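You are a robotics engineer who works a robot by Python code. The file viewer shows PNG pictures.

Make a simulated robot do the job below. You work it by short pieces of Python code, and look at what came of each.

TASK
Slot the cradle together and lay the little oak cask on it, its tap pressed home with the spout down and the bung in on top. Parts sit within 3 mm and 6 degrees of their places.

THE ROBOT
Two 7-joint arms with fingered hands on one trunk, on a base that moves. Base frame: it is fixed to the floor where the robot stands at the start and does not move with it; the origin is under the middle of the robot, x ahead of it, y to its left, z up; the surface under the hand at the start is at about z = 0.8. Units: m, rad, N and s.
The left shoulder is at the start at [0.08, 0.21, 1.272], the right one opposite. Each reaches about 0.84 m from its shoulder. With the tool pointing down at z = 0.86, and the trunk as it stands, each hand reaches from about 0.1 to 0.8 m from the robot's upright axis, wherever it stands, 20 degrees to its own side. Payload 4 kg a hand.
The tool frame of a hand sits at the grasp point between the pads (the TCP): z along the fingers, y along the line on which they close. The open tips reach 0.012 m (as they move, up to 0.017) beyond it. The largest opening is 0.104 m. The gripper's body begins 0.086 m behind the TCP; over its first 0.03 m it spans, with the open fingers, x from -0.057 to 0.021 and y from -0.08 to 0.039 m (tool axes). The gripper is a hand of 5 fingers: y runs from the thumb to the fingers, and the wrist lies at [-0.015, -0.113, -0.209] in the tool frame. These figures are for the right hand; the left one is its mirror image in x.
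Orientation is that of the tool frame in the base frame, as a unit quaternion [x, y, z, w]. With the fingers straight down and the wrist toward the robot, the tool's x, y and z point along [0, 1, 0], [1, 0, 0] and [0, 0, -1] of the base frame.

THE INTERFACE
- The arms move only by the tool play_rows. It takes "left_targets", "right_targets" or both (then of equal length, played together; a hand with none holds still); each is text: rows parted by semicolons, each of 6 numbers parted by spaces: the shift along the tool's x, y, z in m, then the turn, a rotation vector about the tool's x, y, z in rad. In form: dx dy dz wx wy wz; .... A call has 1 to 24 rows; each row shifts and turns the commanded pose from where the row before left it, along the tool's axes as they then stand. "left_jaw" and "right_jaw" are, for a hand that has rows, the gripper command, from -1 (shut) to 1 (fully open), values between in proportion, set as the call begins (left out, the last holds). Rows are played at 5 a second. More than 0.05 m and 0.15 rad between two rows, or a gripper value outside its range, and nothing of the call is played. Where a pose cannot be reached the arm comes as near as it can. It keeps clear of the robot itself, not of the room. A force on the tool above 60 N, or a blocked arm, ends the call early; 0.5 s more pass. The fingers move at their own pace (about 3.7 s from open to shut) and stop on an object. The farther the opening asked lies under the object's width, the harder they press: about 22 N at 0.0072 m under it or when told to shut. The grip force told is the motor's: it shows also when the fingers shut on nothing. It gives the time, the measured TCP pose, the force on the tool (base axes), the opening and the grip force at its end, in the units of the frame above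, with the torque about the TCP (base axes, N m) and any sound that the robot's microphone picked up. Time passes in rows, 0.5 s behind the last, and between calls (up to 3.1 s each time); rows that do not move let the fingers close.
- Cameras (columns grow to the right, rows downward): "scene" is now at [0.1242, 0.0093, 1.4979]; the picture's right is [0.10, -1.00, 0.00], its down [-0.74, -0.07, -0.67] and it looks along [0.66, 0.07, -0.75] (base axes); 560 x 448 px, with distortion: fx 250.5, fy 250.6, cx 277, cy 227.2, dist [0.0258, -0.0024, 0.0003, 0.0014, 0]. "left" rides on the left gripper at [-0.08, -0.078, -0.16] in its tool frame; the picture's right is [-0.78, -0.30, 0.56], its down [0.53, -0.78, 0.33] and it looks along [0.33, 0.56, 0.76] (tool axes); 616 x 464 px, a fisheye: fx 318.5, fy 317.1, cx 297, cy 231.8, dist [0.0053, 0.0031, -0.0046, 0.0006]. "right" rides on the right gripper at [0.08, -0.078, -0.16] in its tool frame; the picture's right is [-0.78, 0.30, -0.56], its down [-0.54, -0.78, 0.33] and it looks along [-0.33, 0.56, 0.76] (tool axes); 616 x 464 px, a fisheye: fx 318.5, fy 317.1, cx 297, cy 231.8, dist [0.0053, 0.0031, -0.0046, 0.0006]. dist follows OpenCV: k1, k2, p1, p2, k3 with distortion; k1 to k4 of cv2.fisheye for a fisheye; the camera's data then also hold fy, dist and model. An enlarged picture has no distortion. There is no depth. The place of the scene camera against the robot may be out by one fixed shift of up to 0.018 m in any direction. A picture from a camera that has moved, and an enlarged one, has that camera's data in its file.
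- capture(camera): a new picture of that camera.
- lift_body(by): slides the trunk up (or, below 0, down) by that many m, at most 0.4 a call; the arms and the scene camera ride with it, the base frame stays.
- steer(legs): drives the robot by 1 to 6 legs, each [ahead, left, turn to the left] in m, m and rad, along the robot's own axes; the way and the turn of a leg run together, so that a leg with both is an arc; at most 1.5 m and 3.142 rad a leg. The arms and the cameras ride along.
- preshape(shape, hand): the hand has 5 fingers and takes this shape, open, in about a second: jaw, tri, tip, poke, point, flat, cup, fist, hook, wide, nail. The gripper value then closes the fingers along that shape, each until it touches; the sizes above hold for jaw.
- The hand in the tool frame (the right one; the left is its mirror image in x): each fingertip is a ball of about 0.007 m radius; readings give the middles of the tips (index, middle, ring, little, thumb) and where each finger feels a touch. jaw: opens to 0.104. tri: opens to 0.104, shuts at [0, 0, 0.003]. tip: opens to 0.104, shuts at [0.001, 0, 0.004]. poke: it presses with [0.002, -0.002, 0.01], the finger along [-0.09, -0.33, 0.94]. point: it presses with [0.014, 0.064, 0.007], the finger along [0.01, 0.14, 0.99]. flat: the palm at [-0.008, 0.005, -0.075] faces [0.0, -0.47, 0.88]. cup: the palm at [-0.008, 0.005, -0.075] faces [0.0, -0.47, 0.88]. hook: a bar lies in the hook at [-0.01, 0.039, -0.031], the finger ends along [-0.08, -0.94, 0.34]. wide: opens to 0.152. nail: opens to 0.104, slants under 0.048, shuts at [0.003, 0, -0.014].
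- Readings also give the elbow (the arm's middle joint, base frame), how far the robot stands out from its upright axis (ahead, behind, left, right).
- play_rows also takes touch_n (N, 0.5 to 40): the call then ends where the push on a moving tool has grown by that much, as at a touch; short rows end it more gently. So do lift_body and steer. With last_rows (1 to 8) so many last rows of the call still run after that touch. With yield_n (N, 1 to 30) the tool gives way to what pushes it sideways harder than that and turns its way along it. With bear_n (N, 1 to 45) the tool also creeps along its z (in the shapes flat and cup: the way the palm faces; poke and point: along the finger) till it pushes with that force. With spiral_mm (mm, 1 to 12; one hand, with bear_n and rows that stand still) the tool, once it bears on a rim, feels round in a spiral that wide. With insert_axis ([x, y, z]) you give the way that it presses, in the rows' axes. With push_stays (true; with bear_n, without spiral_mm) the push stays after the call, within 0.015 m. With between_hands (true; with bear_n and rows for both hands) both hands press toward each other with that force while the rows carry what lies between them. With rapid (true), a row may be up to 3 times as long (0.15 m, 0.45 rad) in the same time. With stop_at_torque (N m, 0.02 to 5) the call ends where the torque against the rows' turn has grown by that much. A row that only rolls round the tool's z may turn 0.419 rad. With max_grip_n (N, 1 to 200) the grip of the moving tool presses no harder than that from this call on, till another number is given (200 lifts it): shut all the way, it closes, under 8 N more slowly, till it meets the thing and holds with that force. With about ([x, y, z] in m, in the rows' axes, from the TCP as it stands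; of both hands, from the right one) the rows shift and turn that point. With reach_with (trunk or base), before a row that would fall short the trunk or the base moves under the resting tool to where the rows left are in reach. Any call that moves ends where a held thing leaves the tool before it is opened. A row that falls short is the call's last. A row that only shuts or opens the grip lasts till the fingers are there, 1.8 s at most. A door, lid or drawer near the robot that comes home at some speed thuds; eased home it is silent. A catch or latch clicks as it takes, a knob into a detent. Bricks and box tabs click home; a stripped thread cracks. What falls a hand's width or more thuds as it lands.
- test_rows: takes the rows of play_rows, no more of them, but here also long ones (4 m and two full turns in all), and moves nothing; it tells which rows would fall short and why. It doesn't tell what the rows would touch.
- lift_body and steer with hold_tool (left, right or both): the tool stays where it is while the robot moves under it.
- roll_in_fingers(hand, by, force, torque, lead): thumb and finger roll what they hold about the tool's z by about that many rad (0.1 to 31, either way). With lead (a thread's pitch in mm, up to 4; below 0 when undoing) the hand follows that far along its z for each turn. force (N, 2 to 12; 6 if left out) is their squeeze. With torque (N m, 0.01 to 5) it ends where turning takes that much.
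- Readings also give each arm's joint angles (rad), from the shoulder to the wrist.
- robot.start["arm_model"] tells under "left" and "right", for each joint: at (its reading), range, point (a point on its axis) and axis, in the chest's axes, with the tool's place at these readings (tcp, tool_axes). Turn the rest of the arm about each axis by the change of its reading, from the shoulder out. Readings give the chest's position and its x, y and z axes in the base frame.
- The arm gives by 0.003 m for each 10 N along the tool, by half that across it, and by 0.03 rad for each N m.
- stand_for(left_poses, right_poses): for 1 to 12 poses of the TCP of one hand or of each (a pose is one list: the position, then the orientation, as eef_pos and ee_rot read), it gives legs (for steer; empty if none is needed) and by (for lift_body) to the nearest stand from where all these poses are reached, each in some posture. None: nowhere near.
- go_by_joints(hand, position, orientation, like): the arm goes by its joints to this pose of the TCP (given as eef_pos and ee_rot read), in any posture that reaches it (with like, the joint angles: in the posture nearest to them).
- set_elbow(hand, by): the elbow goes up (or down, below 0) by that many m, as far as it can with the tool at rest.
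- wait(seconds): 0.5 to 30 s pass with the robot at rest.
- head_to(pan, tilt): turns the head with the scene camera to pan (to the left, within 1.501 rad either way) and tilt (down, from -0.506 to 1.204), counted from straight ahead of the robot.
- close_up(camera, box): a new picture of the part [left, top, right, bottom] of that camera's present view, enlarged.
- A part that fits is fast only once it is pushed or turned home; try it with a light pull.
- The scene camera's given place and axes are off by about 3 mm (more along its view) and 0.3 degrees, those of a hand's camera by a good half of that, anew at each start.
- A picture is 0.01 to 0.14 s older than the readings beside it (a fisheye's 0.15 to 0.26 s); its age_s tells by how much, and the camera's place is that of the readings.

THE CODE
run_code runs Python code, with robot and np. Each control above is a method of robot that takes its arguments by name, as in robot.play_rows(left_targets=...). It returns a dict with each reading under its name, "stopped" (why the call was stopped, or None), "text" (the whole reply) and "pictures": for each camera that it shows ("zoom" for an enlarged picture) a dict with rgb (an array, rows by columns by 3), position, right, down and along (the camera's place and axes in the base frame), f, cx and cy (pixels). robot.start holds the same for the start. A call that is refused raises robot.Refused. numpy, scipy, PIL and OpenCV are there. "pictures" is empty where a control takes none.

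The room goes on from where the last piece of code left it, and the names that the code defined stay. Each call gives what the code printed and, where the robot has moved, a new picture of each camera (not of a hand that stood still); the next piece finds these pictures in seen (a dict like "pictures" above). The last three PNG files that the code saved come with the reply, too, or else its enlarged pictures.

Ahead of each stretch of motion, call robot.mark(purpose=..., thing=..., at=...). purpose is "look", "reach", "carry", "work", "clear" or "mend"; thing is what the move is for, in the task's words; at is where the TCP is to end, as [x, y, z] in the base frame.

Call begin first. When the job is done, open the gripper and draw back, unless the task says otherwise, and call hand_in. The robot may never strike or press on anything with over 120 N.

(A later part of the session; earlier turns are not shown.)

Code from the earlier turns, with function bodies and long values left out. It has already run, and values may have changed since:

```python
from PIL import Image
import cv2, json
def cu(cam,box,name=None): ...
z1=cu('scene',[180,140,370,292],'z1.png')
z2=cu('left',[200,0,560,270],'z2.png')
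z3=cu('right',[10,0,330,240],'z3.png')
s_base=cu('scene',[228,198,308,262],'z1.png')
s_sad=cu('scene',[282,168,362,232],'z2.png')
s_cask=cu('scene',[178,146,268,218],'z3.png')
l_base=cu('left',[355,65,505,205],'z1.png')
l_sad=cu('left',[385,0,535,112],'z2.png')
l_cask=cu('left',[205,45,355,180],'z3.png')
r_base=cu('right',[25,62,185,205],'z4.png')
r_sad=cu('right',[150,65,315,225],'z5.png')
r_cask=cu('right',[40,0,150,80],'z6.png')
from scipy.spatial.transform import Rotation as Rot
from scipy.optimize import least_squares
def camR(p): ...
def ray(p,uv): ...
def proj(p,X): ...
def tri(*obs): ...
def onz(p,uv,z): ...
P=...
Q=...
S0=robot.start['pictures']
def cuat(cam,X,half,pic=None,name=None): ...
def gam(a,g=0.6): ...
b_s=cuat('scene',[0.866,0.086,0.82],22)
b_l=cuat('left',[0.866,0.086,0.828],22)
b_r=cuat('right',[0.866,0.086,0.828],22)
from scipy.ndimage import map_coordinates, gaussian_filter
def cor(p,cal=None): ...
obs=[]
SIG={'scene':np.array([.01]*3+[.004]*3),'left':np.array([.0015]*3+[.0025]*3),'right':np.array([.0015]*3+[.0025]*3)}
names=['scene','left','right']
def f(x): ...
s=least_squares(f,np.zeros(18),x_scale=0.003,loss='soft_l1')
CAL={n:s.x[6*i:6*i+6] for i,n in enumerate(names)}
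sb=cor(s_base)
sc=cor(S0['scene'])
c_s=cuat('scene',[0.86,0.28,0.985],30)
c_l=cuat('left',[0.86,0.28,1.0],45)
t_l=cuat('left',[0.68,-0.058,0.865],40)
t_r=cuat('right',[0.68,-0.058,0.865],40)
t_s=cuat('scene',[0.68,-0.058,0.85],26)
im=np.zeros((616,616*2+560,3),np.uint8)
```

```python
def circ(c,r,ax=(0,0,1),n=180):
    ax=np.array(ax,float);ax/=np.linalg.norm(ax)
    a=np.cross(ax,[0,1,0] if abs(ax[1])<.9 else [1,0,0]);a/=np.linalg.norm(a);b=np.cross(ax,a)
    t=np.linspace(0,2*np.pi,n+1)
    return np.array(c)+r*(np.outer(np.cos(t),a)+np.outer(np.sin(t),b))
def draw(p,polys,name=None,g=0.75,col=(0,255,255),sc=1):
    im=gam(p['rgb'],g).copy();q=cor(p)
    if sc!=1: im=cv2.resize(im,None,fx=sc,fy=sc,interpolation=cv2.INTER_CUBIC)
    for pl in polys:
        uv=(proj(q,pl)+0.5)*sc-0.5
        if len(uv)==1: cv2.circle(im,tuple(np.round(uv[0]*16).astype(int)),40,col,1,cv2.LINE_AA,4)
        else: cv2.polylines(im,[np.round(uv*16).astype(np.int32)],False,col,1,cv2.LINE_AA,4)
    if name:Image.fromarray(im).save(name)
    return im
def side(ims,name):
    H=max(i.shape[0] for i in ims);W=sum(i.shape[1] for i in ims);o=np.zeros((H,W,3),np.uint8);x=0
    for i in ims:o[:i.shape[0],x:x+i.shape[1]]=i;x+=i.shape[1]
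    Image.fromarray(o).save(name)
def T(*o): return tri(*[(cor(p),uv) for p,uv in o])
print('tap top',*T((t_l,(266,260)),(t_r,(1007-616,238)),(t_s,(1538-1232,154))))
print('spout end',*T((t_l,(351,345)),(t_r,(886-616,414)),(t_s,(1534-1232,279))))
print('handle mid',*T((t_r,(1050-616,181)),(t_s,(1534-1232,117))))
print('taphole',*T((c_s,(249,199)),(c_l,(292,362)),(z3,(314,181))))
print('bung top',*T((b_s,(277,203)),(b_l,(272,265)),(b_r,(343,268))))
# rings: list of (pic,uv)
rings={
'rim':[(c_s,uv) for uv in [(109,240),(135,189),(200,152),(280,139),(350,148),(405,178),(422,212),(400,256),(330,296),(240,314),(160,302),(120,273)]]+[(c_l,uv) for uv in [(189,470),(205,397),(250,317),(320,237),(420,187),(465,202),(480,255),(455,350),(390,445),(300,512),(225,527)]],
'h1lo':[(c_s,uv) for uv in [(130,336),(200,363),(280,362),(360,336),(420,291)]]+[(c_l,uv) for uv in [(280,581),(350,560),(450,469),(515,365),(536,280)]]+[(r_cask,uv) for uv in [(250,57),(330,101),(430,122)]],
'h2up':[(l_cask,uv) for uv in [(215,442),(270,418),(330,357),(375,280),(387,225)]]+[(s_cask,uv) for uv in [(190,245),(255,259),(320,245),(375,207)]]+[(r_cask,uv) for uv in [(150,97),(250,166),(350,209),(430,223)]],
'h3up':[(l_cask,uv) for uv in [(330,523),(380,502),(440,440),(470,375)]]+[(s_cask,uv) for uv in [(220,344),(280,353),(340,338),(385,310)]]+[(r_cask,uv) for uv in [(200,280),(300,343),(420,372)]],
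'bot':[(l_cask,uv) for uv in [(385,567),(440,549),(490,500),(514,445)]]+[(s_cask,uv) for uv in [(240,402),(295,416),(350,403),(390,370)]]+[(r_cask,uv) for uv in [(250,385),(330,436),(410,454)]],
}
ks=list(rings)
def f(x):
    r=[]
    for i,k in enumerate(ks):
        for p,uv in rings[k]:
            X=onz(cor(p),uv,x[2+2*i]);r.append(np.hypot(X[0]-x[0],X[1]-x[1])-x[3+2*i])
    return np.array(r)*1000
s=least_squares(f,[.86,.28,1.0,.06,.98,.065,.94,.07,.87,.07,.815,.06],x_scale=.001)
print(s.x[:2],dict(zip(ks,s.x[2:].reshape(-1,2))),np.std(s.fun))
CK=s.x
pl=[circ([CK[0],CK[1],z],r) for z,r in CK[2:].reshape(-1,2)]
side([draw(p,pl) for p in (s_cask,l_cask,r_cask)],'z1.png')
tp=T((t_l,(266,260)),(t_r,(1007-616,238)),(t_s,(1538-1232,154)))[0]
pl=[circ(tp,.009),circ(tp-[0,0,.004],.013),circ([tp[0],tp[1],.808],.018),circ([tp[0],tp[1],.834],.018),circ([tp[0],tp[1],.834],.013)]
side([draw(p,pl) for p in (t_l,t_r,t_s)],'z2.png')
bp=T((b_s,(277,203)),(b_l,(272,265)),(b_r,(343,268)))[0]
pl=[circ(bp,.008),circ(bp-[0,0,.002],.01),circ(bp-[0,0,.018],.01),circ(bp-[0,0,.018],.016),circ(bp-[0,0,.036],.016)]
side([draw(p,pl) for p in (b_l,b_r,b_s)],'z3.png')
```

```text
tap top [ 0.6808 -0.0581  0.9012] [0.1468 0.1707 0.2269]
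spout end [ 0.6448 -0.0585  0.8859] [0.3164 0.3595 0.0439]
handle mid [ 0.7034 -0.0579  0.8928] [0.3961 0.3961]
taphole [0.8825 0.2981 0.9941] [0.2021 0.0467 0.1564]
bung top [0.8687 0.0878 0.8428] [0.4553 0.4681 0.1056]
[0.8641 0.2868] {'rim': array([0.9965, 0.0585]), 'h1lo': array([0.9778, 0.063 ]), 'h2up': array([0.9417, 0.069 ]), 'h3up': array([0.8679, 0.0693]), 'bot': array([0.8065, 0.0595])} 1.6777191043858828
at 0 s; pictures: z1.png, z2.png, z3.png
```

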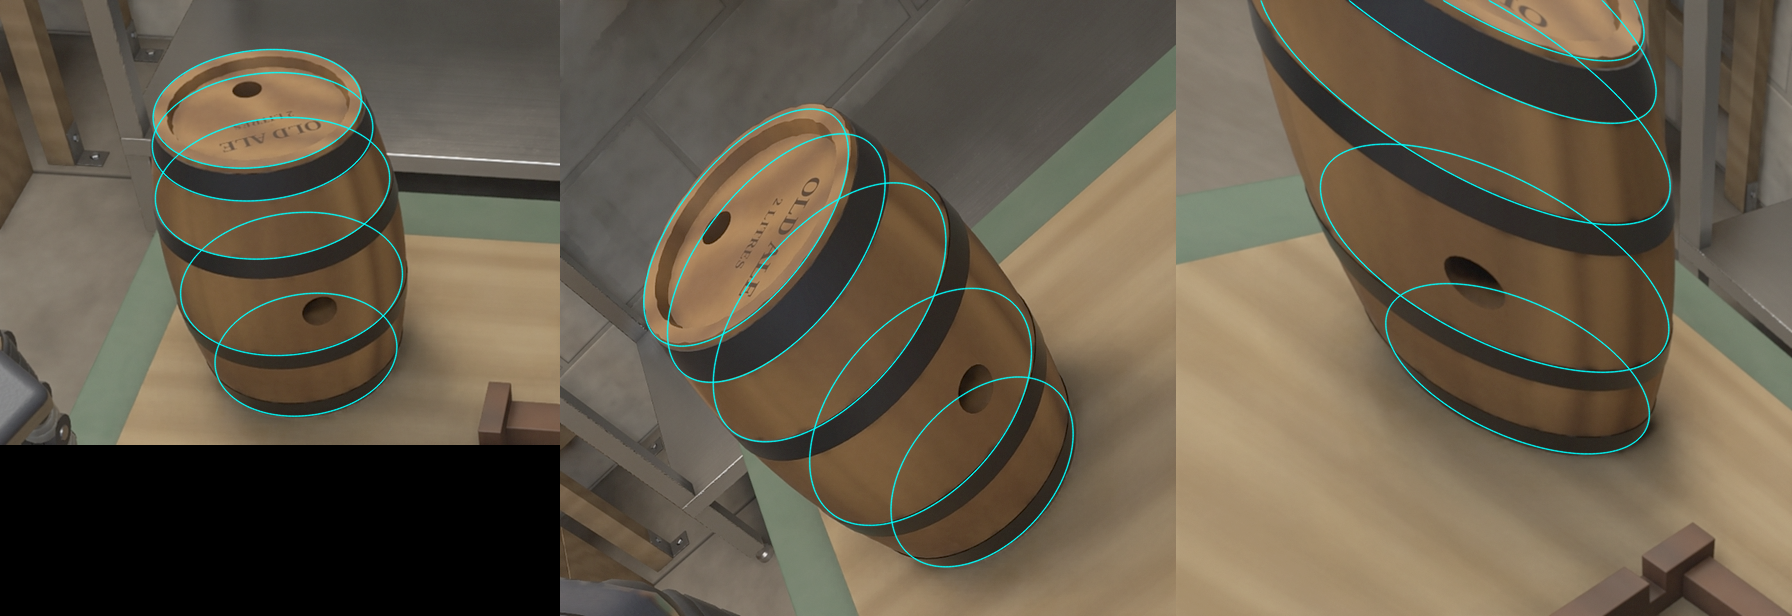

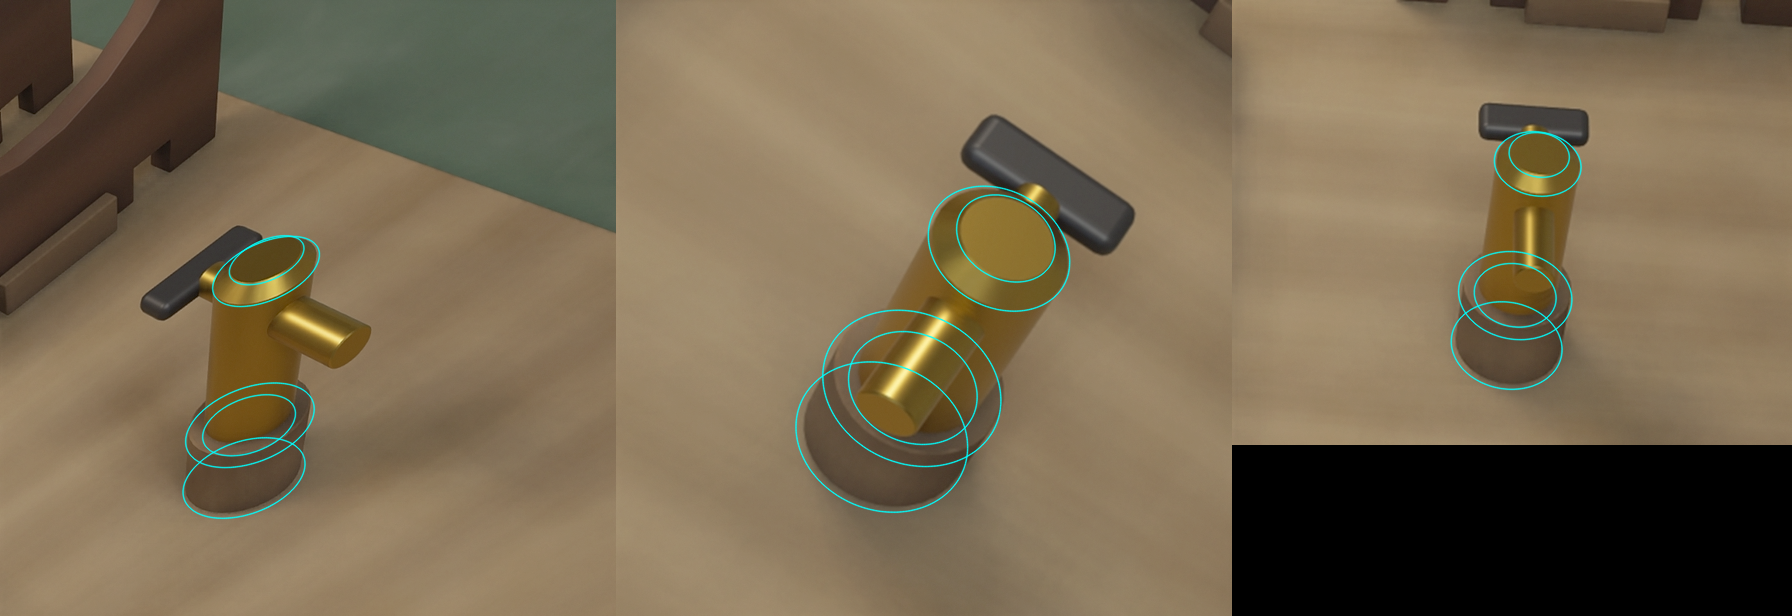

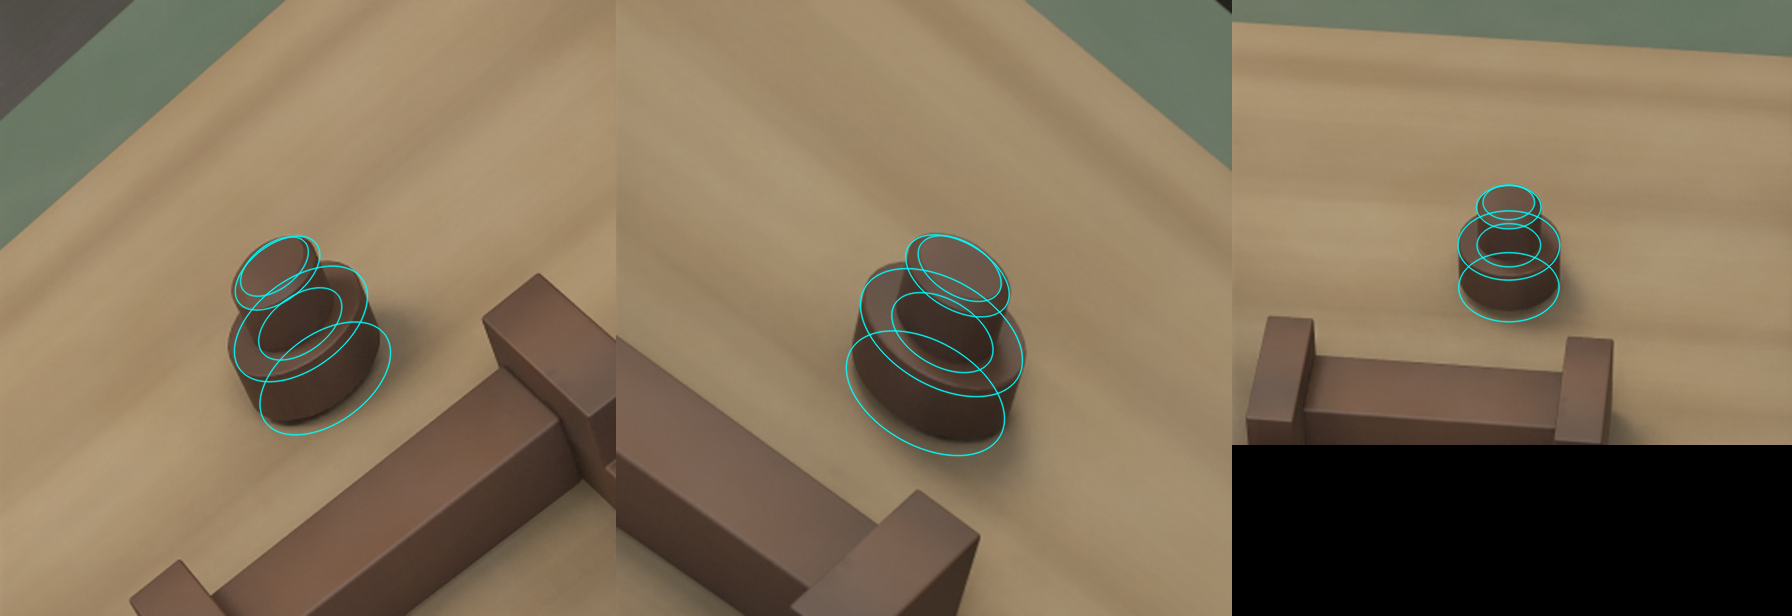

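```python
AM=robot.start['arm_model']
def rod(a,t):
    K=np.array([[0,-a[2],a[1]],[a[2],0,-a[0]],[-a[1],a[0],0]]);return np.eye(3)+np.sin(t)*K+(1-np.cos(t))*K@K
ARM={}
for h in AM:
    m=AM[h];ax=np.array(m['axis']);ax/=np.linalg.norm(ax,axis=1)[:,None]
    u,_,vt=np.linalg.svd(np.array(m['tool_axes']).T)
    ARM[h]=dict(at=np.array(m['at']),rg=np.array(m['range']),pt=np.array(m['point']),ax=ax,tcp=np.array(m['tcp']),R=u@vt)
def fk(h,q,full=False):
    m=ARM[h];R=np.eye(3);t=np.zeros(3);pts=[];axs=[]
    for i in range(7):
        pts.append(R@m['pt'][i]+t);axs.append(R@m['ax'][i])
        Ri=rod(m['ax'][i],q[i]-m['at'][i]);t=t+R@(m['pt'][i]-Ri@m['pt'][i]);R=R@Ri
    if full:return R@m['tcp']+t,R@m['R'],np.array(pts),np.array(axs)
    return R@m['tcp']+t,R@m['R']
def ik(h,p,R,q0,it=80):
    m=ARM[h];q=np.array(q0,float);lo,hi=m['rg'].T;mid=(lo+hi)/2;hw=(hi-lo)/2
    for k in range(it):
        pp,RR,pts,axs=fk(h,q,True)
        e=np.r_[p-pp,0.3*Rot.from_matrix(R@RR.T).as_rotvec()]
        J=np.vstack([np.cross(axs,pp-pts).T,0.3*axs.T])
        Ji=J.T@np.linalg.inv(J@J.T+1e-4*np.eye(6))
        g=-((q-mid)/hw)**7*0.3*(k<it-10)
        dq=Ji@e+(np.eye(7)-Ji@J)@g
        n=np.abs(dq).max()
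        if n>.3:dq*=.3/n
        q=np.clip(q+dq,lo,hi)
    return q,np.linalg.norm(e),np.min(np.minimum(q-lo,hi-q))
Rz=lambda d:Rot.from_euler('z',d,degrees=True).as_matrix()
Ry=lambda d:Rot.from_euler('y',d,degrees=True).as_matrix()
Rx=lambda d:Rot.from_euler('x',d,degrees=True).as_matrix()
D0=np.array([[0,1,0],[1,0,0],[0,0,-1.]]).T
def down(yaw):return Rz(yaw)@D0
def ikw(h,p,R,stand,q0=None,it=80):
    x,y,hd,z=stand;Rc=Rz(hd)
    return ik(h,Rc.T@(np.array(p)-[x,y,z]),Rc.T@R,ARM[h]['at'] if q0 is None else q0,it)
def palm_pose(h,c,n,f,off=0.03,r=0.074):
    # n: the way the palm faces; f: the way of the fingers
    nt=np.array([0,-0.47,0.88]);nt/=np.linalg.norm(nt);ft=np.array([0,nt[2],-nt[1]])
    R=np.array([np.cross(f,n),f,n]).T@np.array([np.cross(ft,nt),ft,nt])
    pt=np.array([-0.008 if h=='right' else 0.008,0.005,-0.075])
    return np.array(c)-n*r-f*off-R@pt,R
for stand in [(0.22,0.1,0,1.272),(0.22,0.1,0,1.40),(0.25,0.15,0,1.45)]:
    print('STAND',stand)
    for nm,h,p,R in [('S2','right',[.93,-.088,.85],down(0)),('N1','right',[.655,.102,.85],down(0)),('N2','right',[.765,.102,.85],down(0))]:
        print(nm,*ikw(h,p,R,stand))
    for h in ('left','right'):
      for y0 in (90,):
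        q=None
        for t in np.linspace(0,1,6):
            q,e,mg=ikw(h,np.array([.681,-.058,.88])*(1-t)+t*np.array([.885,.299,1.04]),down(y0-150*t),stand,q)
            print('tap',h,y0-150*t,q,round(e,3),round(mg,2))
    for h,sg in (('left',-1),('right',1)):
        q=None
        for t in np.linspace(0,1,4):
            Rc=Rz(30*(1-t))@Ry(25+90*t)
            p,R=palm_pose(h,np.array([.861,.285,.905])*(1-t)+t*np.array([.71,.102,.93]),Rc@[0,sg,0],Rc@[1,0,0])
            q,e,mg=ikw(h,p,R,stand,q);print('cask',h,round(t,2),q,round(e,3),round(mg,2))
```

```text
STAND (0.22, 0.1, 0, 1.272)
S2 [ 0.0854  0.8938 -0.3181  0.5957  0.1724 -0.8277  0.1245] 1.4672816440512648e-16 0.5607607086316317
N1 [-0.1655  0.179  -0.589   1.641  -0.3436 -1.3211  0.7763] 1.7619994599853244e-16 0.6860404482571836
N2 [-0.1781  0.4867 -0.5027  1.274  -0.1772 -1.2003  0.7118] 1.1668001940881322e-16 0.8067802308819074
tap left 90.0 [-0.9039  1.5097  0.053   0.0349 -0.428  -1.6325  2.5759] 0.225 0.0
tap left 60.0 [-1.0914  1.0162  0.7804  0.7259 -1.2841 -1.6274  1.6308] 0.0 0.38
tap left 30.0 [-1.1566  0.883   0.959   1.2418 -1.1485 -1.3176  0.7724] 0.0 0.69
tap left -1.4210854715202004e-14 [-0.9755  0.9277  1.0865  1.4347 -0.7172 -1.2296 -0.1841] 0.0 0.78
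tap left -30.0 [-0.6239  1.1838  1.2323  1.2658 -0.5366 -1.4239 -1.0439] 0.0 0.58
tap left -60.0 [-0.1566  1.4549  1.3724  0.6725 -0.699  -1.5844 -1.5319] 0.0 0.42
tap right 90.0 [ 0.8596  0.7765 -1.241   1.35    1.3414 -1.4345 -1.2707] 0.0 0.57
tap right 60.0 [ 0.7352  0.7957 -1.2794  1.5055  1.0658 -1.1571 -0.5039] 0.0 0.85
tap right 30.0 [ 0.4109  0.884  -1.2321  1.4939  0.6131 -1.1766  0.3798] 0.0 0.83
tap right -1.4210854715202004e-14 [-0.007   1.1184 -1.2119  1.1877  0.4489 -1.3903  1.0889] 0.0 0.62
tap right -30.0 [-0.5734  1.4013 -1.0921  0.3127  0.4295 -1.4374  1.424 ] 0.0 0.28
tap right -60.0 [-1.167   1.7708 -1.0684  0.0349  0.4139 -1.3668  1.6516] 0.465 0.0
cask left 0.0 [-0.2539  0.1978  0.3209  1.3391 -0.0411 -0.3524  1.7419] 0.0 1.23
cask left 0.33 [-0.2358  0.3063  0.3069  1.516   0.2049 -1.1377  1.6705] 0.0 0.87
cask left 0.67 [-0.0213  0.5402 -0.027   1.3467  0.4218 -1.6922  1.8656] 0.0 0.31
cask left 1.0 [ 0.3267  1.1194 -1.3635  0.913   1.688  -1.5699  2.1997] 0.0 0.44
cask right 0.0 [-0.405   0.8987  0.1761  0.3095  1.2533 -0.6024  0.1171] 0.0 0.27
cask right 0.33 [-0.314   0.7077 -0.0808  0.9275  0.5346 -1.0668  1.3504] 0.0 0.89
cask right 0.67 [-0.0971  0.7817 -0.3741  1.0038  0.6658 -1.5538  1.8247] 0.0 0.45
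cask right 1.0 [ 0.3195  1.1413 -1.4079  0.9088  1.7328 -1.5444  2.2027] 0.0 0.46
STAND (0.22, 0.1, 0, 1.4)
S2 [-0.0536  1.1489 -0.1557  0.0349  0.2603 -0.1821 -0.0776] 0.0780102098378429 0.0
N1 [-0.1245  0.1453 -0.6574  1.2461 -0.4464 -0.9378  0.9868] 4.2967161054372366e-16 1.069340296699766
N2 [-0.2249  0.4809 -0.5456  0.849  -0.2676 -0.809   0.9181] 3.446777630050272e-16 0.8140979392077903
tap left 90.0 [-0.9602  1.4848 -0.1014  0.0349 -0.2653 -1.3329  2.6455] 0.315 0.0
tap left 60.0 [-0.8145  1.003  -0.1636  0.1582 -0.4635 -1.4245  2.0646] 0.0 0.12
tap left 30.0 [-0.5699  0.5857 -0.1357  0.9663 -0.5395 -1.3365  1.2866] 0.0 0.67
tap left -1.4210854715202004e-14 [-0.2735  0.4843 -0.1018  1.2188 -0.1975 -1.103   0.4134] 0.0 0.9
tap left -30.0 [ 0.0374  0.6438 -0.1155  1.0909  0.3651 -1.1556 -0.496 ] 0.0 0.85
tap left -60.0 [ 0.2237  1.0645 -0.2059  0.4829  0.7917 -1.3131 -1.2666] 0.0 0.45
tap right 90.0 [ 0.5543  0.4858 -0.713   0.9851  0.9734 -1.3959 -1.6604] 0.0 0.61
tap right 60.0 [ 0.4414  0.4073 -0.7346  1.1988  0.7838 -1.0941 -0.9543] 0.0 0.91
tap right 30.0 [ 0.1421  0.4673 -0.7167  1.2333  0.2993 -0.9523  0.0038] 0.0 1.05
tap right -1.4210854715202004e-14 [-0.2713  0.7185 -0.6167  0.9583 -0.0866 -1.129   0.8718] 0.0 0.88
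tap right -30.0 [-0.7169  1.268  -0.5054  0.0349 -0.163  -1.1527  1.4858] 0.168 0.0
tap right -60.0 [-0.9933  1.8098 -0.4759  0.0349 -0.1595 -1.1578  1.9478] 0.428 0.0
cask left 0.0 [ 0.0795  0.2816 -0.1173  0.7942  0.587   0.1168  1.2433] 0.0 0.76
cask left 0.33 [-0.313   0.2717  0.44    1.136   0.3003 -0.7434  1.4748] 0.0 1.1
cask left 0.67 [-0.277   0.4817  0.4075  1.0263  0.2472 -1.3638  1.59  ] 0.0 0.64
cask left 1.0 [-0.2166  0.8092  0.267   0.4791  0.2722 -1.6638  1.7089] 0.0 0.34
cask right 0.0 [-0.2309  1.0683  0.5527  0.0349  1.6293 -0.5525 -0.9054] 0.148 0.0
cask right 0.33 [-0.3783  0.7688  0.1045  0.3957  0.6503 -0.6992  0.958 ] 0.0 0.36
cask right 0.67 [-0.2941  0.7291  0.0315  0.6203  0.4266 -1.251   1.5311] 0.0 0.59
cask right 1.0 [-0.1178  0.8075 -0.1313  0.473   0.6039 -1.6243  1.7869] 0.0 0.38
STAND (0.25, 0.15, 0, 1.45)
S2 [ 0.1143  1.034   0.1515  0.0349  0.0862 -0.1197 -0.3154] 0.1973429579900828 0.0
N1 [ 0.0655 -0.0277 -0.6436  1.2146 -0.5526 -0.7071  0.9099] 1.3126740414573795e-16 1.124250330468172
N2 [-0.1017  0.3382 -0.5434  0.8558 -0.345  -0.6551  0.8877] 2.6258463975152126e-16 0.8209015639338763
tap left 90.0 [-1.0666  1.4605 -0.1337  0.0349 -0.1777 -1.3223  2.7041] 0.482 0.0
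tap left 60.0 [-1.001   1.2451 -0.2644  0.0349 -0.3173 -1.172   2.2686] 0.135 0.0
tap left 30.0 [-0.6414  0.6428 -0.3046  0.7268 -0.4767 -1.2764  1.5448] 0.0 0.69
tap left -1.4210854715202004e-14 [-0.2854  0.4481 -0.3099  1.1173 -0.2534 -1.0166  0.6787] 0.0 0.99
tap left -30.0 [ 0.0436  0.5371 -0.3208  1.1023  0.3631 -1.0011 -0.336 ] 0.0 1.01
tap left -60.0 [ 0.2205  0.8854 -0.3893  0.6635  0.8835 -1.2106 -1.1567] 0.0 0.63
tap right 90.0 [ 0.6419  0.4301 -0.6369  0.8634  0.9173 -1.3831 -1.8882] 0.0 0.62
tap right 60.0 [ 0.5566  0.286  -0.648   1.1465  0.7869 -1.0876 -1.219 ] 0.0 0.92
tap right 30.0 [ 0.2848  0.2862 -0.6719  1.2584  0.3147 -0.8546 -0.2278] 0.0 1.15
tap right -1.4210854715202004e-14 [-0.1487  0.5095 -0.6075  1.0874 -0.17   -1.0395  0.8152] 0.0 0.97
tap right -30.0 [-0.5749  0.9596 -0.4625  0.4277 -0.2753 -1.2281  1.4786] 0.0 0.39
tap right -60.0 [-0.8649  1.5619 -0.3814  0.0349 -0.2358 -1.2596  1.9676] 0.416 0.0
cask left 0.0 [-0.2501  0.2931  0.1842  0.5892  0.4298  0.3286  1.3542] 0.0 0.55
cask left 0.33 [-0.8224  0.2828  0.9723  1.0341  0.2239 -0.5624  1.4215] 0.0 1.0
cask left 0.67 [-0.6944  0.5064  0.969   0.9602  0.0282 -1.203   1.4939] 0.0 0.8
cask left 1.0 [-0.43    0.841   0.9425  0.3473 -0.2748 -1.4738  1.6337] 0.0 0.31
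cask right 0.0 [-0.1578  0.9498  0.4834  0.0349  1.6548 -0.6638 -0.9507] 0.311 0.0
cask right 0.33 [-0.2839  0.6286  0.0504  0.4448  0.7975 -0.6829  0.7833] 0.0 0.41
cask right 0.67 [-0.1742  0.5853 -0.0454  0.6766  0.4917 -1.2026  1.4244] 0.0 0.64
cask right 1.0 [ 0.0059  0.6922 -0.2039  0.4951  0.6144 -1.5748  1.6732] 0.0 0.43
at 0 s; pictures: none, as the robot has not moved
```

```python
ST=dict(robot.start)
def upd(r):
    for k,v in r.items():
        if k!='pictures':ST[k]=v
    return r
def pose(h):return np.array(ST[h+'_eef_pos'],float),Rot.from_quat(ST[h+'_ee_rot']).as_matrix()
robot.mark(purpose='reach',thing='cradle saddle',at=[0.773,0.011,1.08])
r=upd(robot.steer(legs=[[0.24,0.16,0]]))
print(r['text'])
```

```text
clock: 2.5
left_eef_pos: [0.6984, 0.429, 1.0765]
left_ee_rot: [0.707, 0.707, -0.001, -0.001]
left_contact_force: [-0.7, -0.8, 1.0]
left_torque: [0.01, 0.0, 0.02]
left_gripper_width: 0.1036
left_finger_force: 0.0
left_shape: jaw
left_fingertips: [[-0.0057, 0.0583, 0.003], [0.0118, 0.0586, 0.0041], [0.0276, 0.0601, -0.0005], [0.0433, 0.0567, -0.0184], [0.0, -0.059, 0.0018]]
left_joint angles: [0.335, 0.6, -0.08, 2.058, 0.218, -2.014, -0.094]
left_elbow: [0.465, 0.4195, 1.0137]
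right_eef_pos: [0.7717, 0.0109, 1.0803]
right_ee_rot: [0.707, 0.707, -0.002, -0.001]
right_contact_force: [0.0, -0.4, -0.1]
right_torque: [-0.01, 0.01, 0.02]
right_gripper_width: 0.1036
right_finger_force: 0.1
right_shape: jaw
right_fingertips: [[0.0057, 0.058, 0.0035], [-0.0111, 0.059, 0.0036], [-0.0279, 0.0593, 0.0003], [-0.0435, 0.0567, -0.0192], [-0.0001, -0.0591, 0.002]]
right_joint angles: [0.119, 0.756, -0.323, 1.803, 0.11, -1.887, 0.262]
right_elbow: [0.5065, -0.0789, 1.0406]
trunk travel left (down, up): [-0.647, 0.193]
robot x, y, heading: [0.2349, 0.1613, -0.001]
stands out: [0.611, 0.27, 0.331, 0.294]
chest position: [0.2428, 0.1627, 1.2715]
chest axes: [[1.0, -0.0001, -0.0035], [0.0001, 1.0, -0.0008], [0.0035, 0.0008, 1.0]]
head pan, tilt: [0.098, 0.84]
at 2 s; pictures: scene, right, left
```

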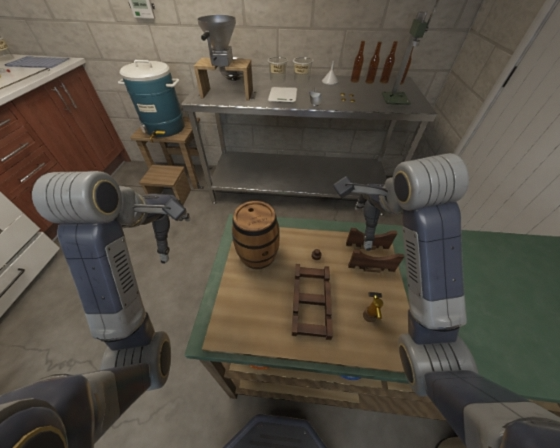

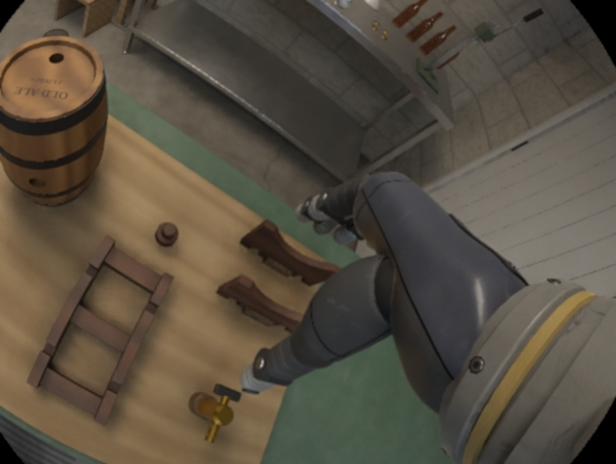

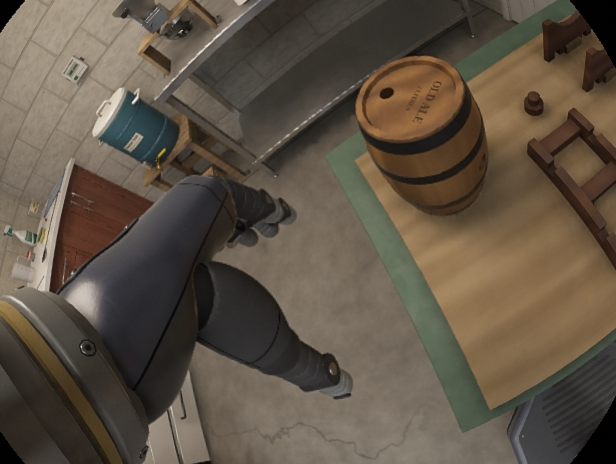

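```python
def shot(cam,X,half):
    p=cuat(cam,X,half)
    p['tool']={h:pose(h) for h in ('left','right')}
    return p
B2=[shot('scene',[.71,.102,.825],52),shot('right',[.66,.102,.83],62),shot('right',[.765,.102,.83],62),shot('left',[.765,.102,.83],55)]
S2p=[shot('scene',[.885,-.088,.85],42),shot('right',[.885,-.06,.85],68)]
def base_model(b):
    x,y,yaw,z0,L,W,t,H,nx,nw=b
    E=[];R=Rz(np.degrees(yaw))
    for s in (-1,1):
        ya,yb=s*W/2,s*(W/2-t)
        for xa,xb in ((-L/2,-nx-nw/2),(-nx+nw/2,nx-nw/2),(nx+nw/2,L/2)):
            E+=[((xa,ya,H),(xb,ya,H),6),((xa,yb,H),(xb,yb,H),6),((xa,ya,H),(xa,yb,H),3),((xb,ya,H),(xb,yb,H),3)]
        for xx in (-L/2,L/2):E+=[((xx,ya,0),(xx,ya,H),4),((xx,ya,0),(xx,yb,0),3)]
        E+=[((-L/2,ya,0),(L/2,ya,0),12)]
    def inside(X):
        u=(X-[x,y,z0])@R;ax,ay,az=np.abs(u[...,0]),np.abs(u[...,1]),u[...,2]
        rail=(ax<L/2)&(ay<W/2)&(ay>W/2-t)&(az<H)&~((np.abs(ax-nx)<nw/2)&(az>H/2))
        return rail
    return samp(E,R,[x,y,z0])+(inside,)
def samp(E,R,o):
    Ps=[];Ts=[]
    for a,b,n in E:
        a=np.array(a,float);b=np.array(b,float);ts=np.linspace(.25,.75,n) if n<=3 else np.linspace(.15,.85,n)
        if n==1:ts=np.array([.5])
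        Ps.append(a+np.outer(ts,b-a));Ts.append(np.tile((b-a)/np.linalg.norm(b-a),(n,1)))
    return np.vstack(Ps)@R.T+o,np.vstack(Ts)@R.T
def sad_model(o,R,d):
    W,H,t,Ra,hl,ys,sw,sh=d
    yh=np.sqrt(Ra**2-(Ra-(H-hl))**2)
    E=[]
    for xx in (-t/2,t/2):
        for s in (-1,1):
            pr=[(yh,H),(W/2,H),(W/2,0),(ys+sw/2,0),(ys+sw/2,sh),(ys-sw/2,sh),(ys-sw/2,0),(0.027,0)]
            for (a,b),n in zip(zip(pr[:-1],pr[1:]),(3,8,3,2,2,2,2)):E.append(((xx,s*a[0],a[1]),(xx,s*b[0],b[1]),n))
        for a in np.linspace(-.75,.75,14):
            c=np.array([xx,Ra*np.sin(a),hl+Ra-Ra*np.cos(a)]);tt=np.array([0,np.cos(a),np.sin(a)])*.001;E.append((c-tt,c+tt,1))
    for s in (-1,1):
        for a in ((yh,H),(W/2,H),(W/2,0)):E.append(((-t/2,s*a[0],a[1]),(t/2,s*a[0],a[1]),2))
    def inside(X):
        u=(X-o)@R;ax,ay,az=np.abs(u[...,0]),np.abs(u[...,1]),u[...,2]
        return (ax<t/2)&(ay<W/2)&(az>0)&(az<H)&(np.hypot(ay,az-hl-Ra)>Ra)&~((np.abs(ay-ys)<sw/2)&(az<sh))
    return samp(E,R,o)+(inside,)
def visible(q,Pts,ins):
    d=q['position']-Pts;d/=np.linalg.norm(d,axis=1)[:,None]
    X=Pts[:,None,:]+d[:,None,:]*np.r_[0.0005,np.arange(.001,.16,.002)][None,:,None]
    v=np.ones(len(Pts),bool)
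    for f_ in ins:v&=~f_(X).any(1)
    return v
def match(p,q,Pts,Ts,vis,wmm,thr=2.0):
    if 'sm' not in p:p['sm']=[gaussian_filter(gam(p['rgb'],.6)[...,c].astype(float),1.2) for c in range(3)]
    uv=proj(q,Pts);tv=proj(q,Pts+Ts*1e-4)-uv;tv/=np.linalg.norm(tv,axis=1)[:,None]+1e-12;nv=tv[:,::-1]*[1,-1]
    H,W=p['rgb'].shape[:2];out=[]
    dep=(Pts-q['position'])@camR(q)[:,2]
    for i in np.where(vis)[0]:
        ppm=q['f']/dep[i]/1000;w=max(2.5,wmm*ppm)
        if not(w+3<uv[i,0]<W-w-3 and w+3<uv[i,1]<H-w-3):continue
        s=np.arange(-w,w+.01,.25);pts=uv[i]+s[:,None,None]*nv[i]+np.array([-2,0,2])[None,:,None]*tv[i]
        pr=np.stack([map_coordinates(c,[pts[...,1],pts[...,0]],order=1).mean(1) for c in p['sm']],1)
        g=gaussian_filter(np.linalg.norm(np.gradient(pr,.25,axis=0),axis=1),2)
        k=np.argmax(g*np.exp(-.5*(s/w)**2))
        k0=k
        while 0<k<len(s)-1 and max(g[k-1],g[k+1])>g[k]:k+=1 if g[k+1]>g[k-1] else -1
        if 0<k<len(s)-1 and g[k]>thr:out.append((i,*(uv[i]+s[k]*nv[i]),*nv[i],ppm))
    return np.array(out).reshape(-1,6)
def eres(q,Pts,m):
    if len(m)==0:return np.zeros(0)
    return ((proj(q,Pts[m[:,0].astype(int)])-m[:,1:3])*m[:,3:5]).sum(1)/m[:,5]
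def showm(p,Pts,Ts,vis,sc=1):
    return draw(p,[np.array([a-t*.0012,a+t*.0012]) for a,t in zip(Pts[vis],Ts[vis])],sc=sc)
def world(x):
    b=base_model(x[:10]);d=x[16:24]
    s1=sad_model(np.array([x[10],x[11],x[3]]),Rz(np.degrees(x[12])),d);s2=sad_model(np.array([x[13],x[14],x[3]]),Rz(np.degrees(x[15])),d)
    return np.vstack([b[0],s1[0],s2[0]]),np.vstack([b[1],s1[1],s2[1]]),[b[2],s1[2],s2[2]]
X0=np.array([.7105,.1025,0,.809,.21,.104,.014,.03,.055,.013, .843,-.088,0,.933,-.088,0, .144,.084,.012,.07,.058,.045,.015,.015])
Pts,Ts,ins=world(X0)
side([showm(p,Pts,Ts,visible(cor(p),Pts,ins)) for p in B2[:3]],'z1.png')
side([showm(p,Pts,Ts,visible(cor(p),Pts,ins)) for p in [B2[3]]+S2p],'z2.png')
side([showm(p,Pts,Ts,visible(cor(p),Pts,ins)) for p in [s_sad,l_sad,r_sad]],'z3.png')
```

```text
at 2 s; pictures: z1.png, z2.png, z3.png
```

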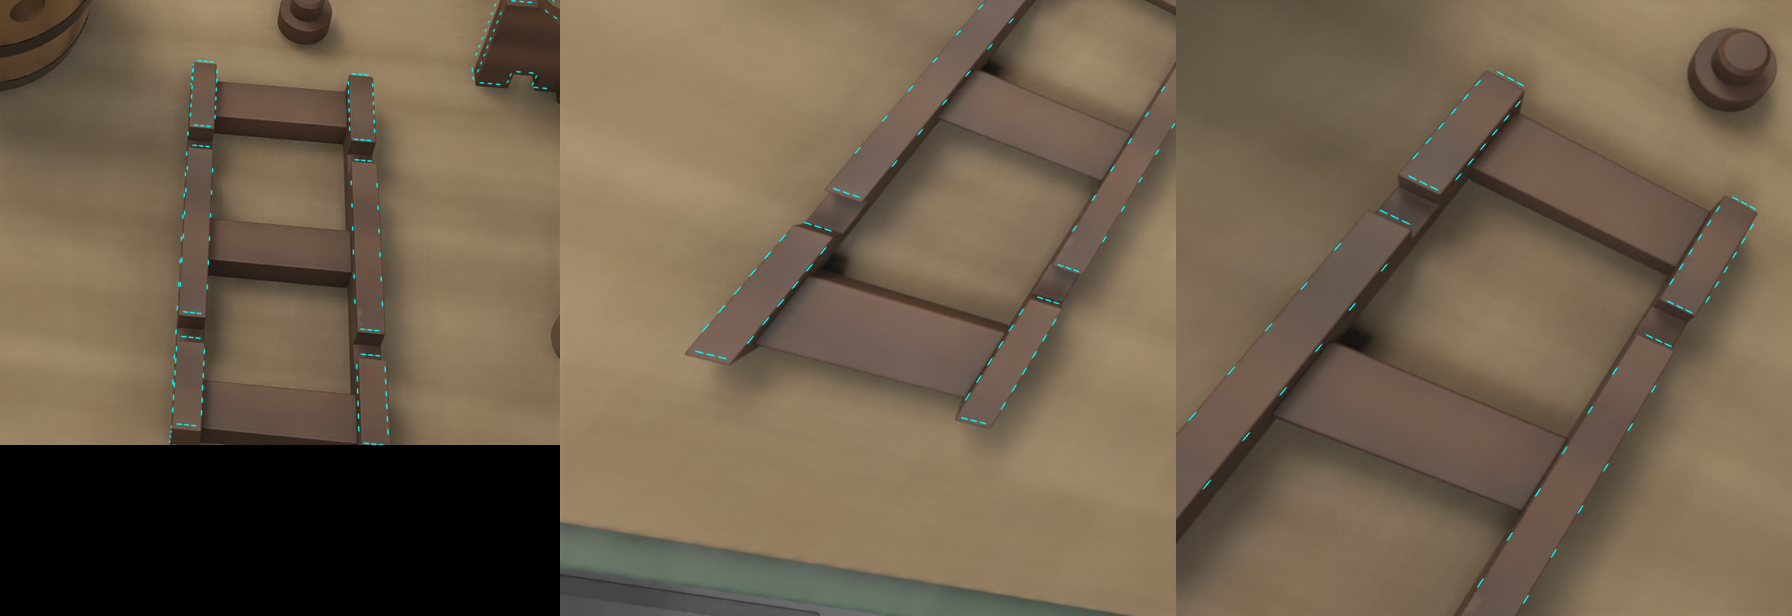

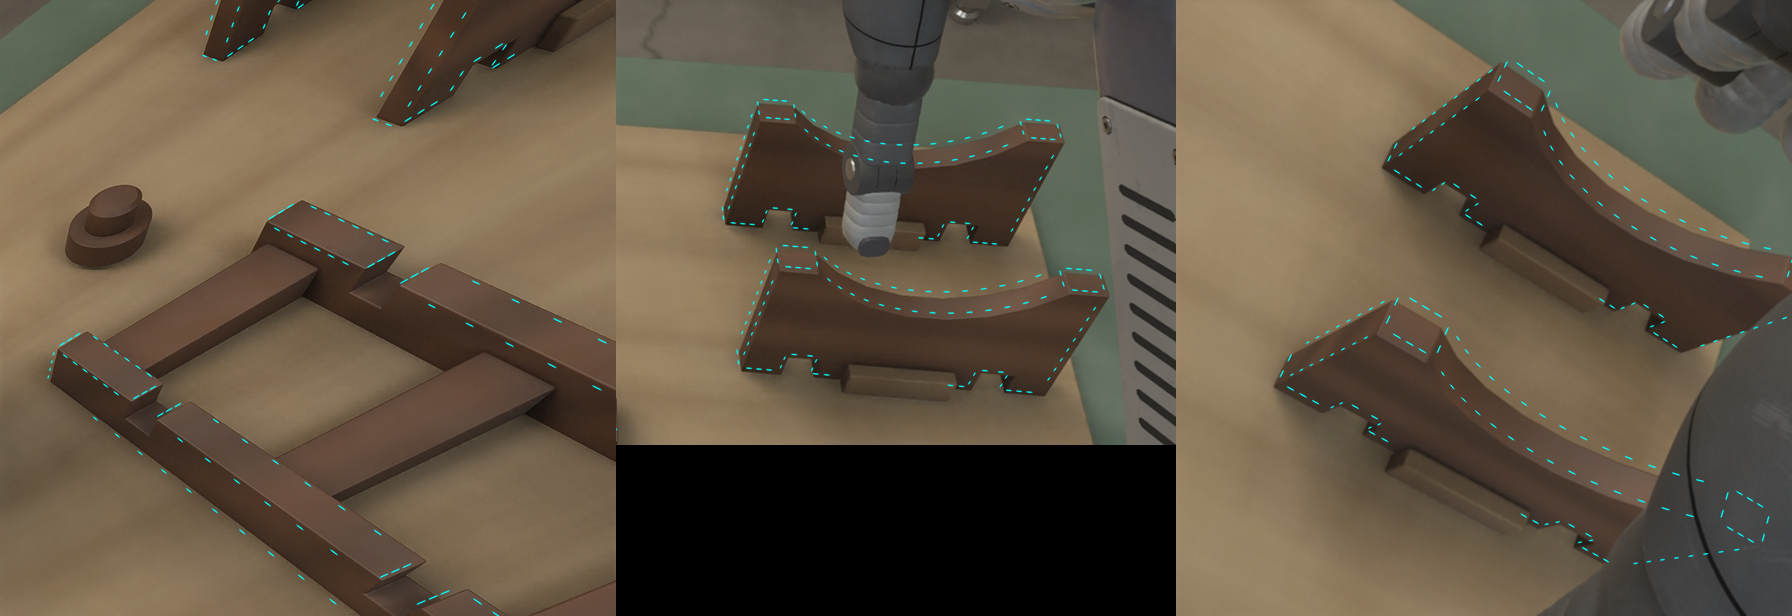

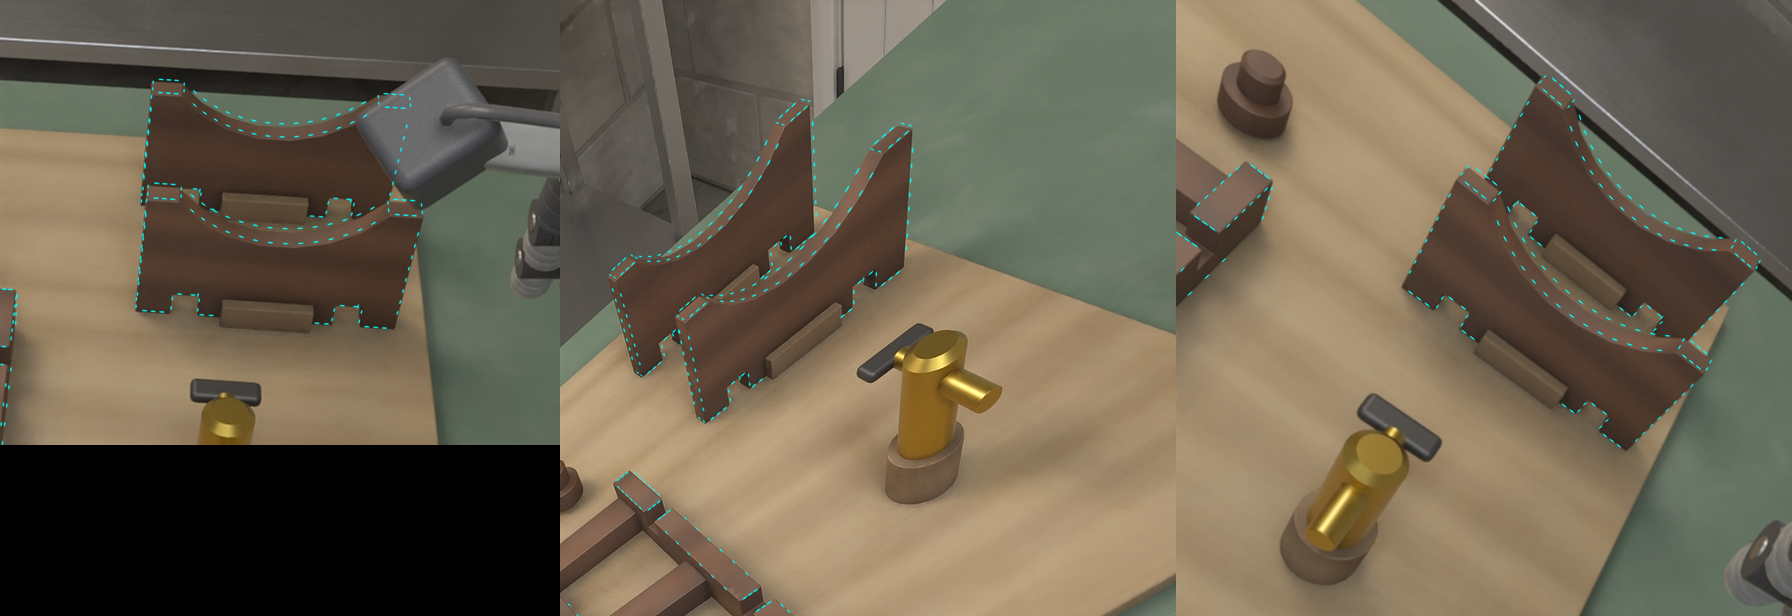

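```python
for p in [s_base,l_base,r_base,s_sad,l_sad,r_sad]:p['parts']='b12'
for p in B2+S2p:p['parts']='b12'
PICS=[s_base,l_base,r_base,s_sad,l_sad,r_sad]+B2+S2p
nb=len(base_model(X0[:10])[0]);ns=(len(Pts)-nb)//2
LAB=np.array(['b']*nb+['1']*ns+['2']*ns)
def bundle(X,pics,ws=(3,2,1.2,1)):
    global CAL
    keys=sorted({(p['cam'],)+tuple(np.round(p['position'],2)) for p in pics});ki=[keys.index((p['cam'],)+tuple(np.round(p['position'],2))) for p in pics]
    n=len(X);z=np.r_[X,np.concatenate([CAL[k] for k in names]),np.zeros(6*len(keys))]
    def cams(z):
        return [cor(p,{p['cam']:z[n+6*names.index(p['cam']):][:6]+z[n+18+6*k:][:6]}) for p,k in zip(pics,ki)]
    for w in ws:
        Pts,Ts,ins=world(z[:n])
        ms=[match(p,q,Pts,Ts,visible(q,Pts,[f_ for f_,c in zip(ins,'b12') if c in p['parts']])&np.isin(LAB,list(p['parts'])),w) for p,q in zip(pics,cams(z))]
        def f(z):
            Pts=world(z[:n])[0]
            e=np.concatenate([eres(q,Pts,m) for q,m in zip(cams(z),ms)])/.25
            e=np.sign(e)*np.sqrt(np.log1p(e**2))*.5
            return np.r_[e,z[n:n+18]/np.concatenate([SIG[k] for k in names]),z[n+18:]/np.tile([.0003]*3+[.0006]*3,len(keys))]
        s=least_squares(f,z,x_scale=.001,max_nfev=15);z=s.x
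    CAL={k:z[n+6*i:][:6] for i,k in enumerate(names)}
    Pts=world(z[:n])[0]
    print([round(float(np.median(np.abs(eres(q,Pts,m)))),2) for q,m in zip(cams(z),ms)])
    print(CAL);print(z[n+18:].reshape(-1,6)*1000)
    print(z[:10],z[10:16],z[16:24],sep='\n')
    return z[:n]
X0[20]=.054;X0[17]=.083
XW=bundle(X0,PICS)
Pts,Ts,ins=world(XW)
side([showm(p,Pts,Ts,visible(cor(p),Pts,ins)) for p in B2[:3]],'z1.png')
side([showm(p,Pts,Ts,visible(cor(p),Pts,ins)) for p in [l_sad]+S2p],'z2.png')
```

```text
[0.12, 0.12, 0.13, 0.14, 0.16, 0.13, 0.14, 0.12, 0.14, 0.12, 0.12, 0.12]
{'scene': array([ 0.0032, -0.0077,  0.    ,  0.0029, -0.0028, -0.0025]), 'left': array([-0.0004, -0.0003,  0.0024, -0.0005,  0.0007,  0.0028]), 'right': array([ 0.0009,  0.0014, -0.0018, -0.0001, -0.0019,  0.0002])}
[[ 0.177  -0.134   0.0286 -0.055   0.4382  0.1672]
 [-0.1929  0.1218  0.0675  0.0269 -0.3972 -0.0054]
 [-0.1508 -0.1109  0.058   0.2698 -0.6255 -0.196 ]
 [ 0.1878  0.1686 -0.1292 -0.273   0.518   0.2091]
 [ 0.0065  0.0185 -0.1046  0.1017  0.1281  0.0097]
 [-0.0038 -0.0253  0.1046 -0.0364 -0.1908 -0.0665]]
[0.7082 0.1023 0.0045 0.8109 0.2099 0.1039 0.0137 0.0295 0.055  0.0132]
[ 0.8393 -0.0874  0.0051  0.9293 -0.0869  0.0054]
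[0.1437 0.0823 0.0119 0.0695 0.0557 0.045  0.0157 0.0153]
at 2 s; pictures: z1.png, z2.png
```

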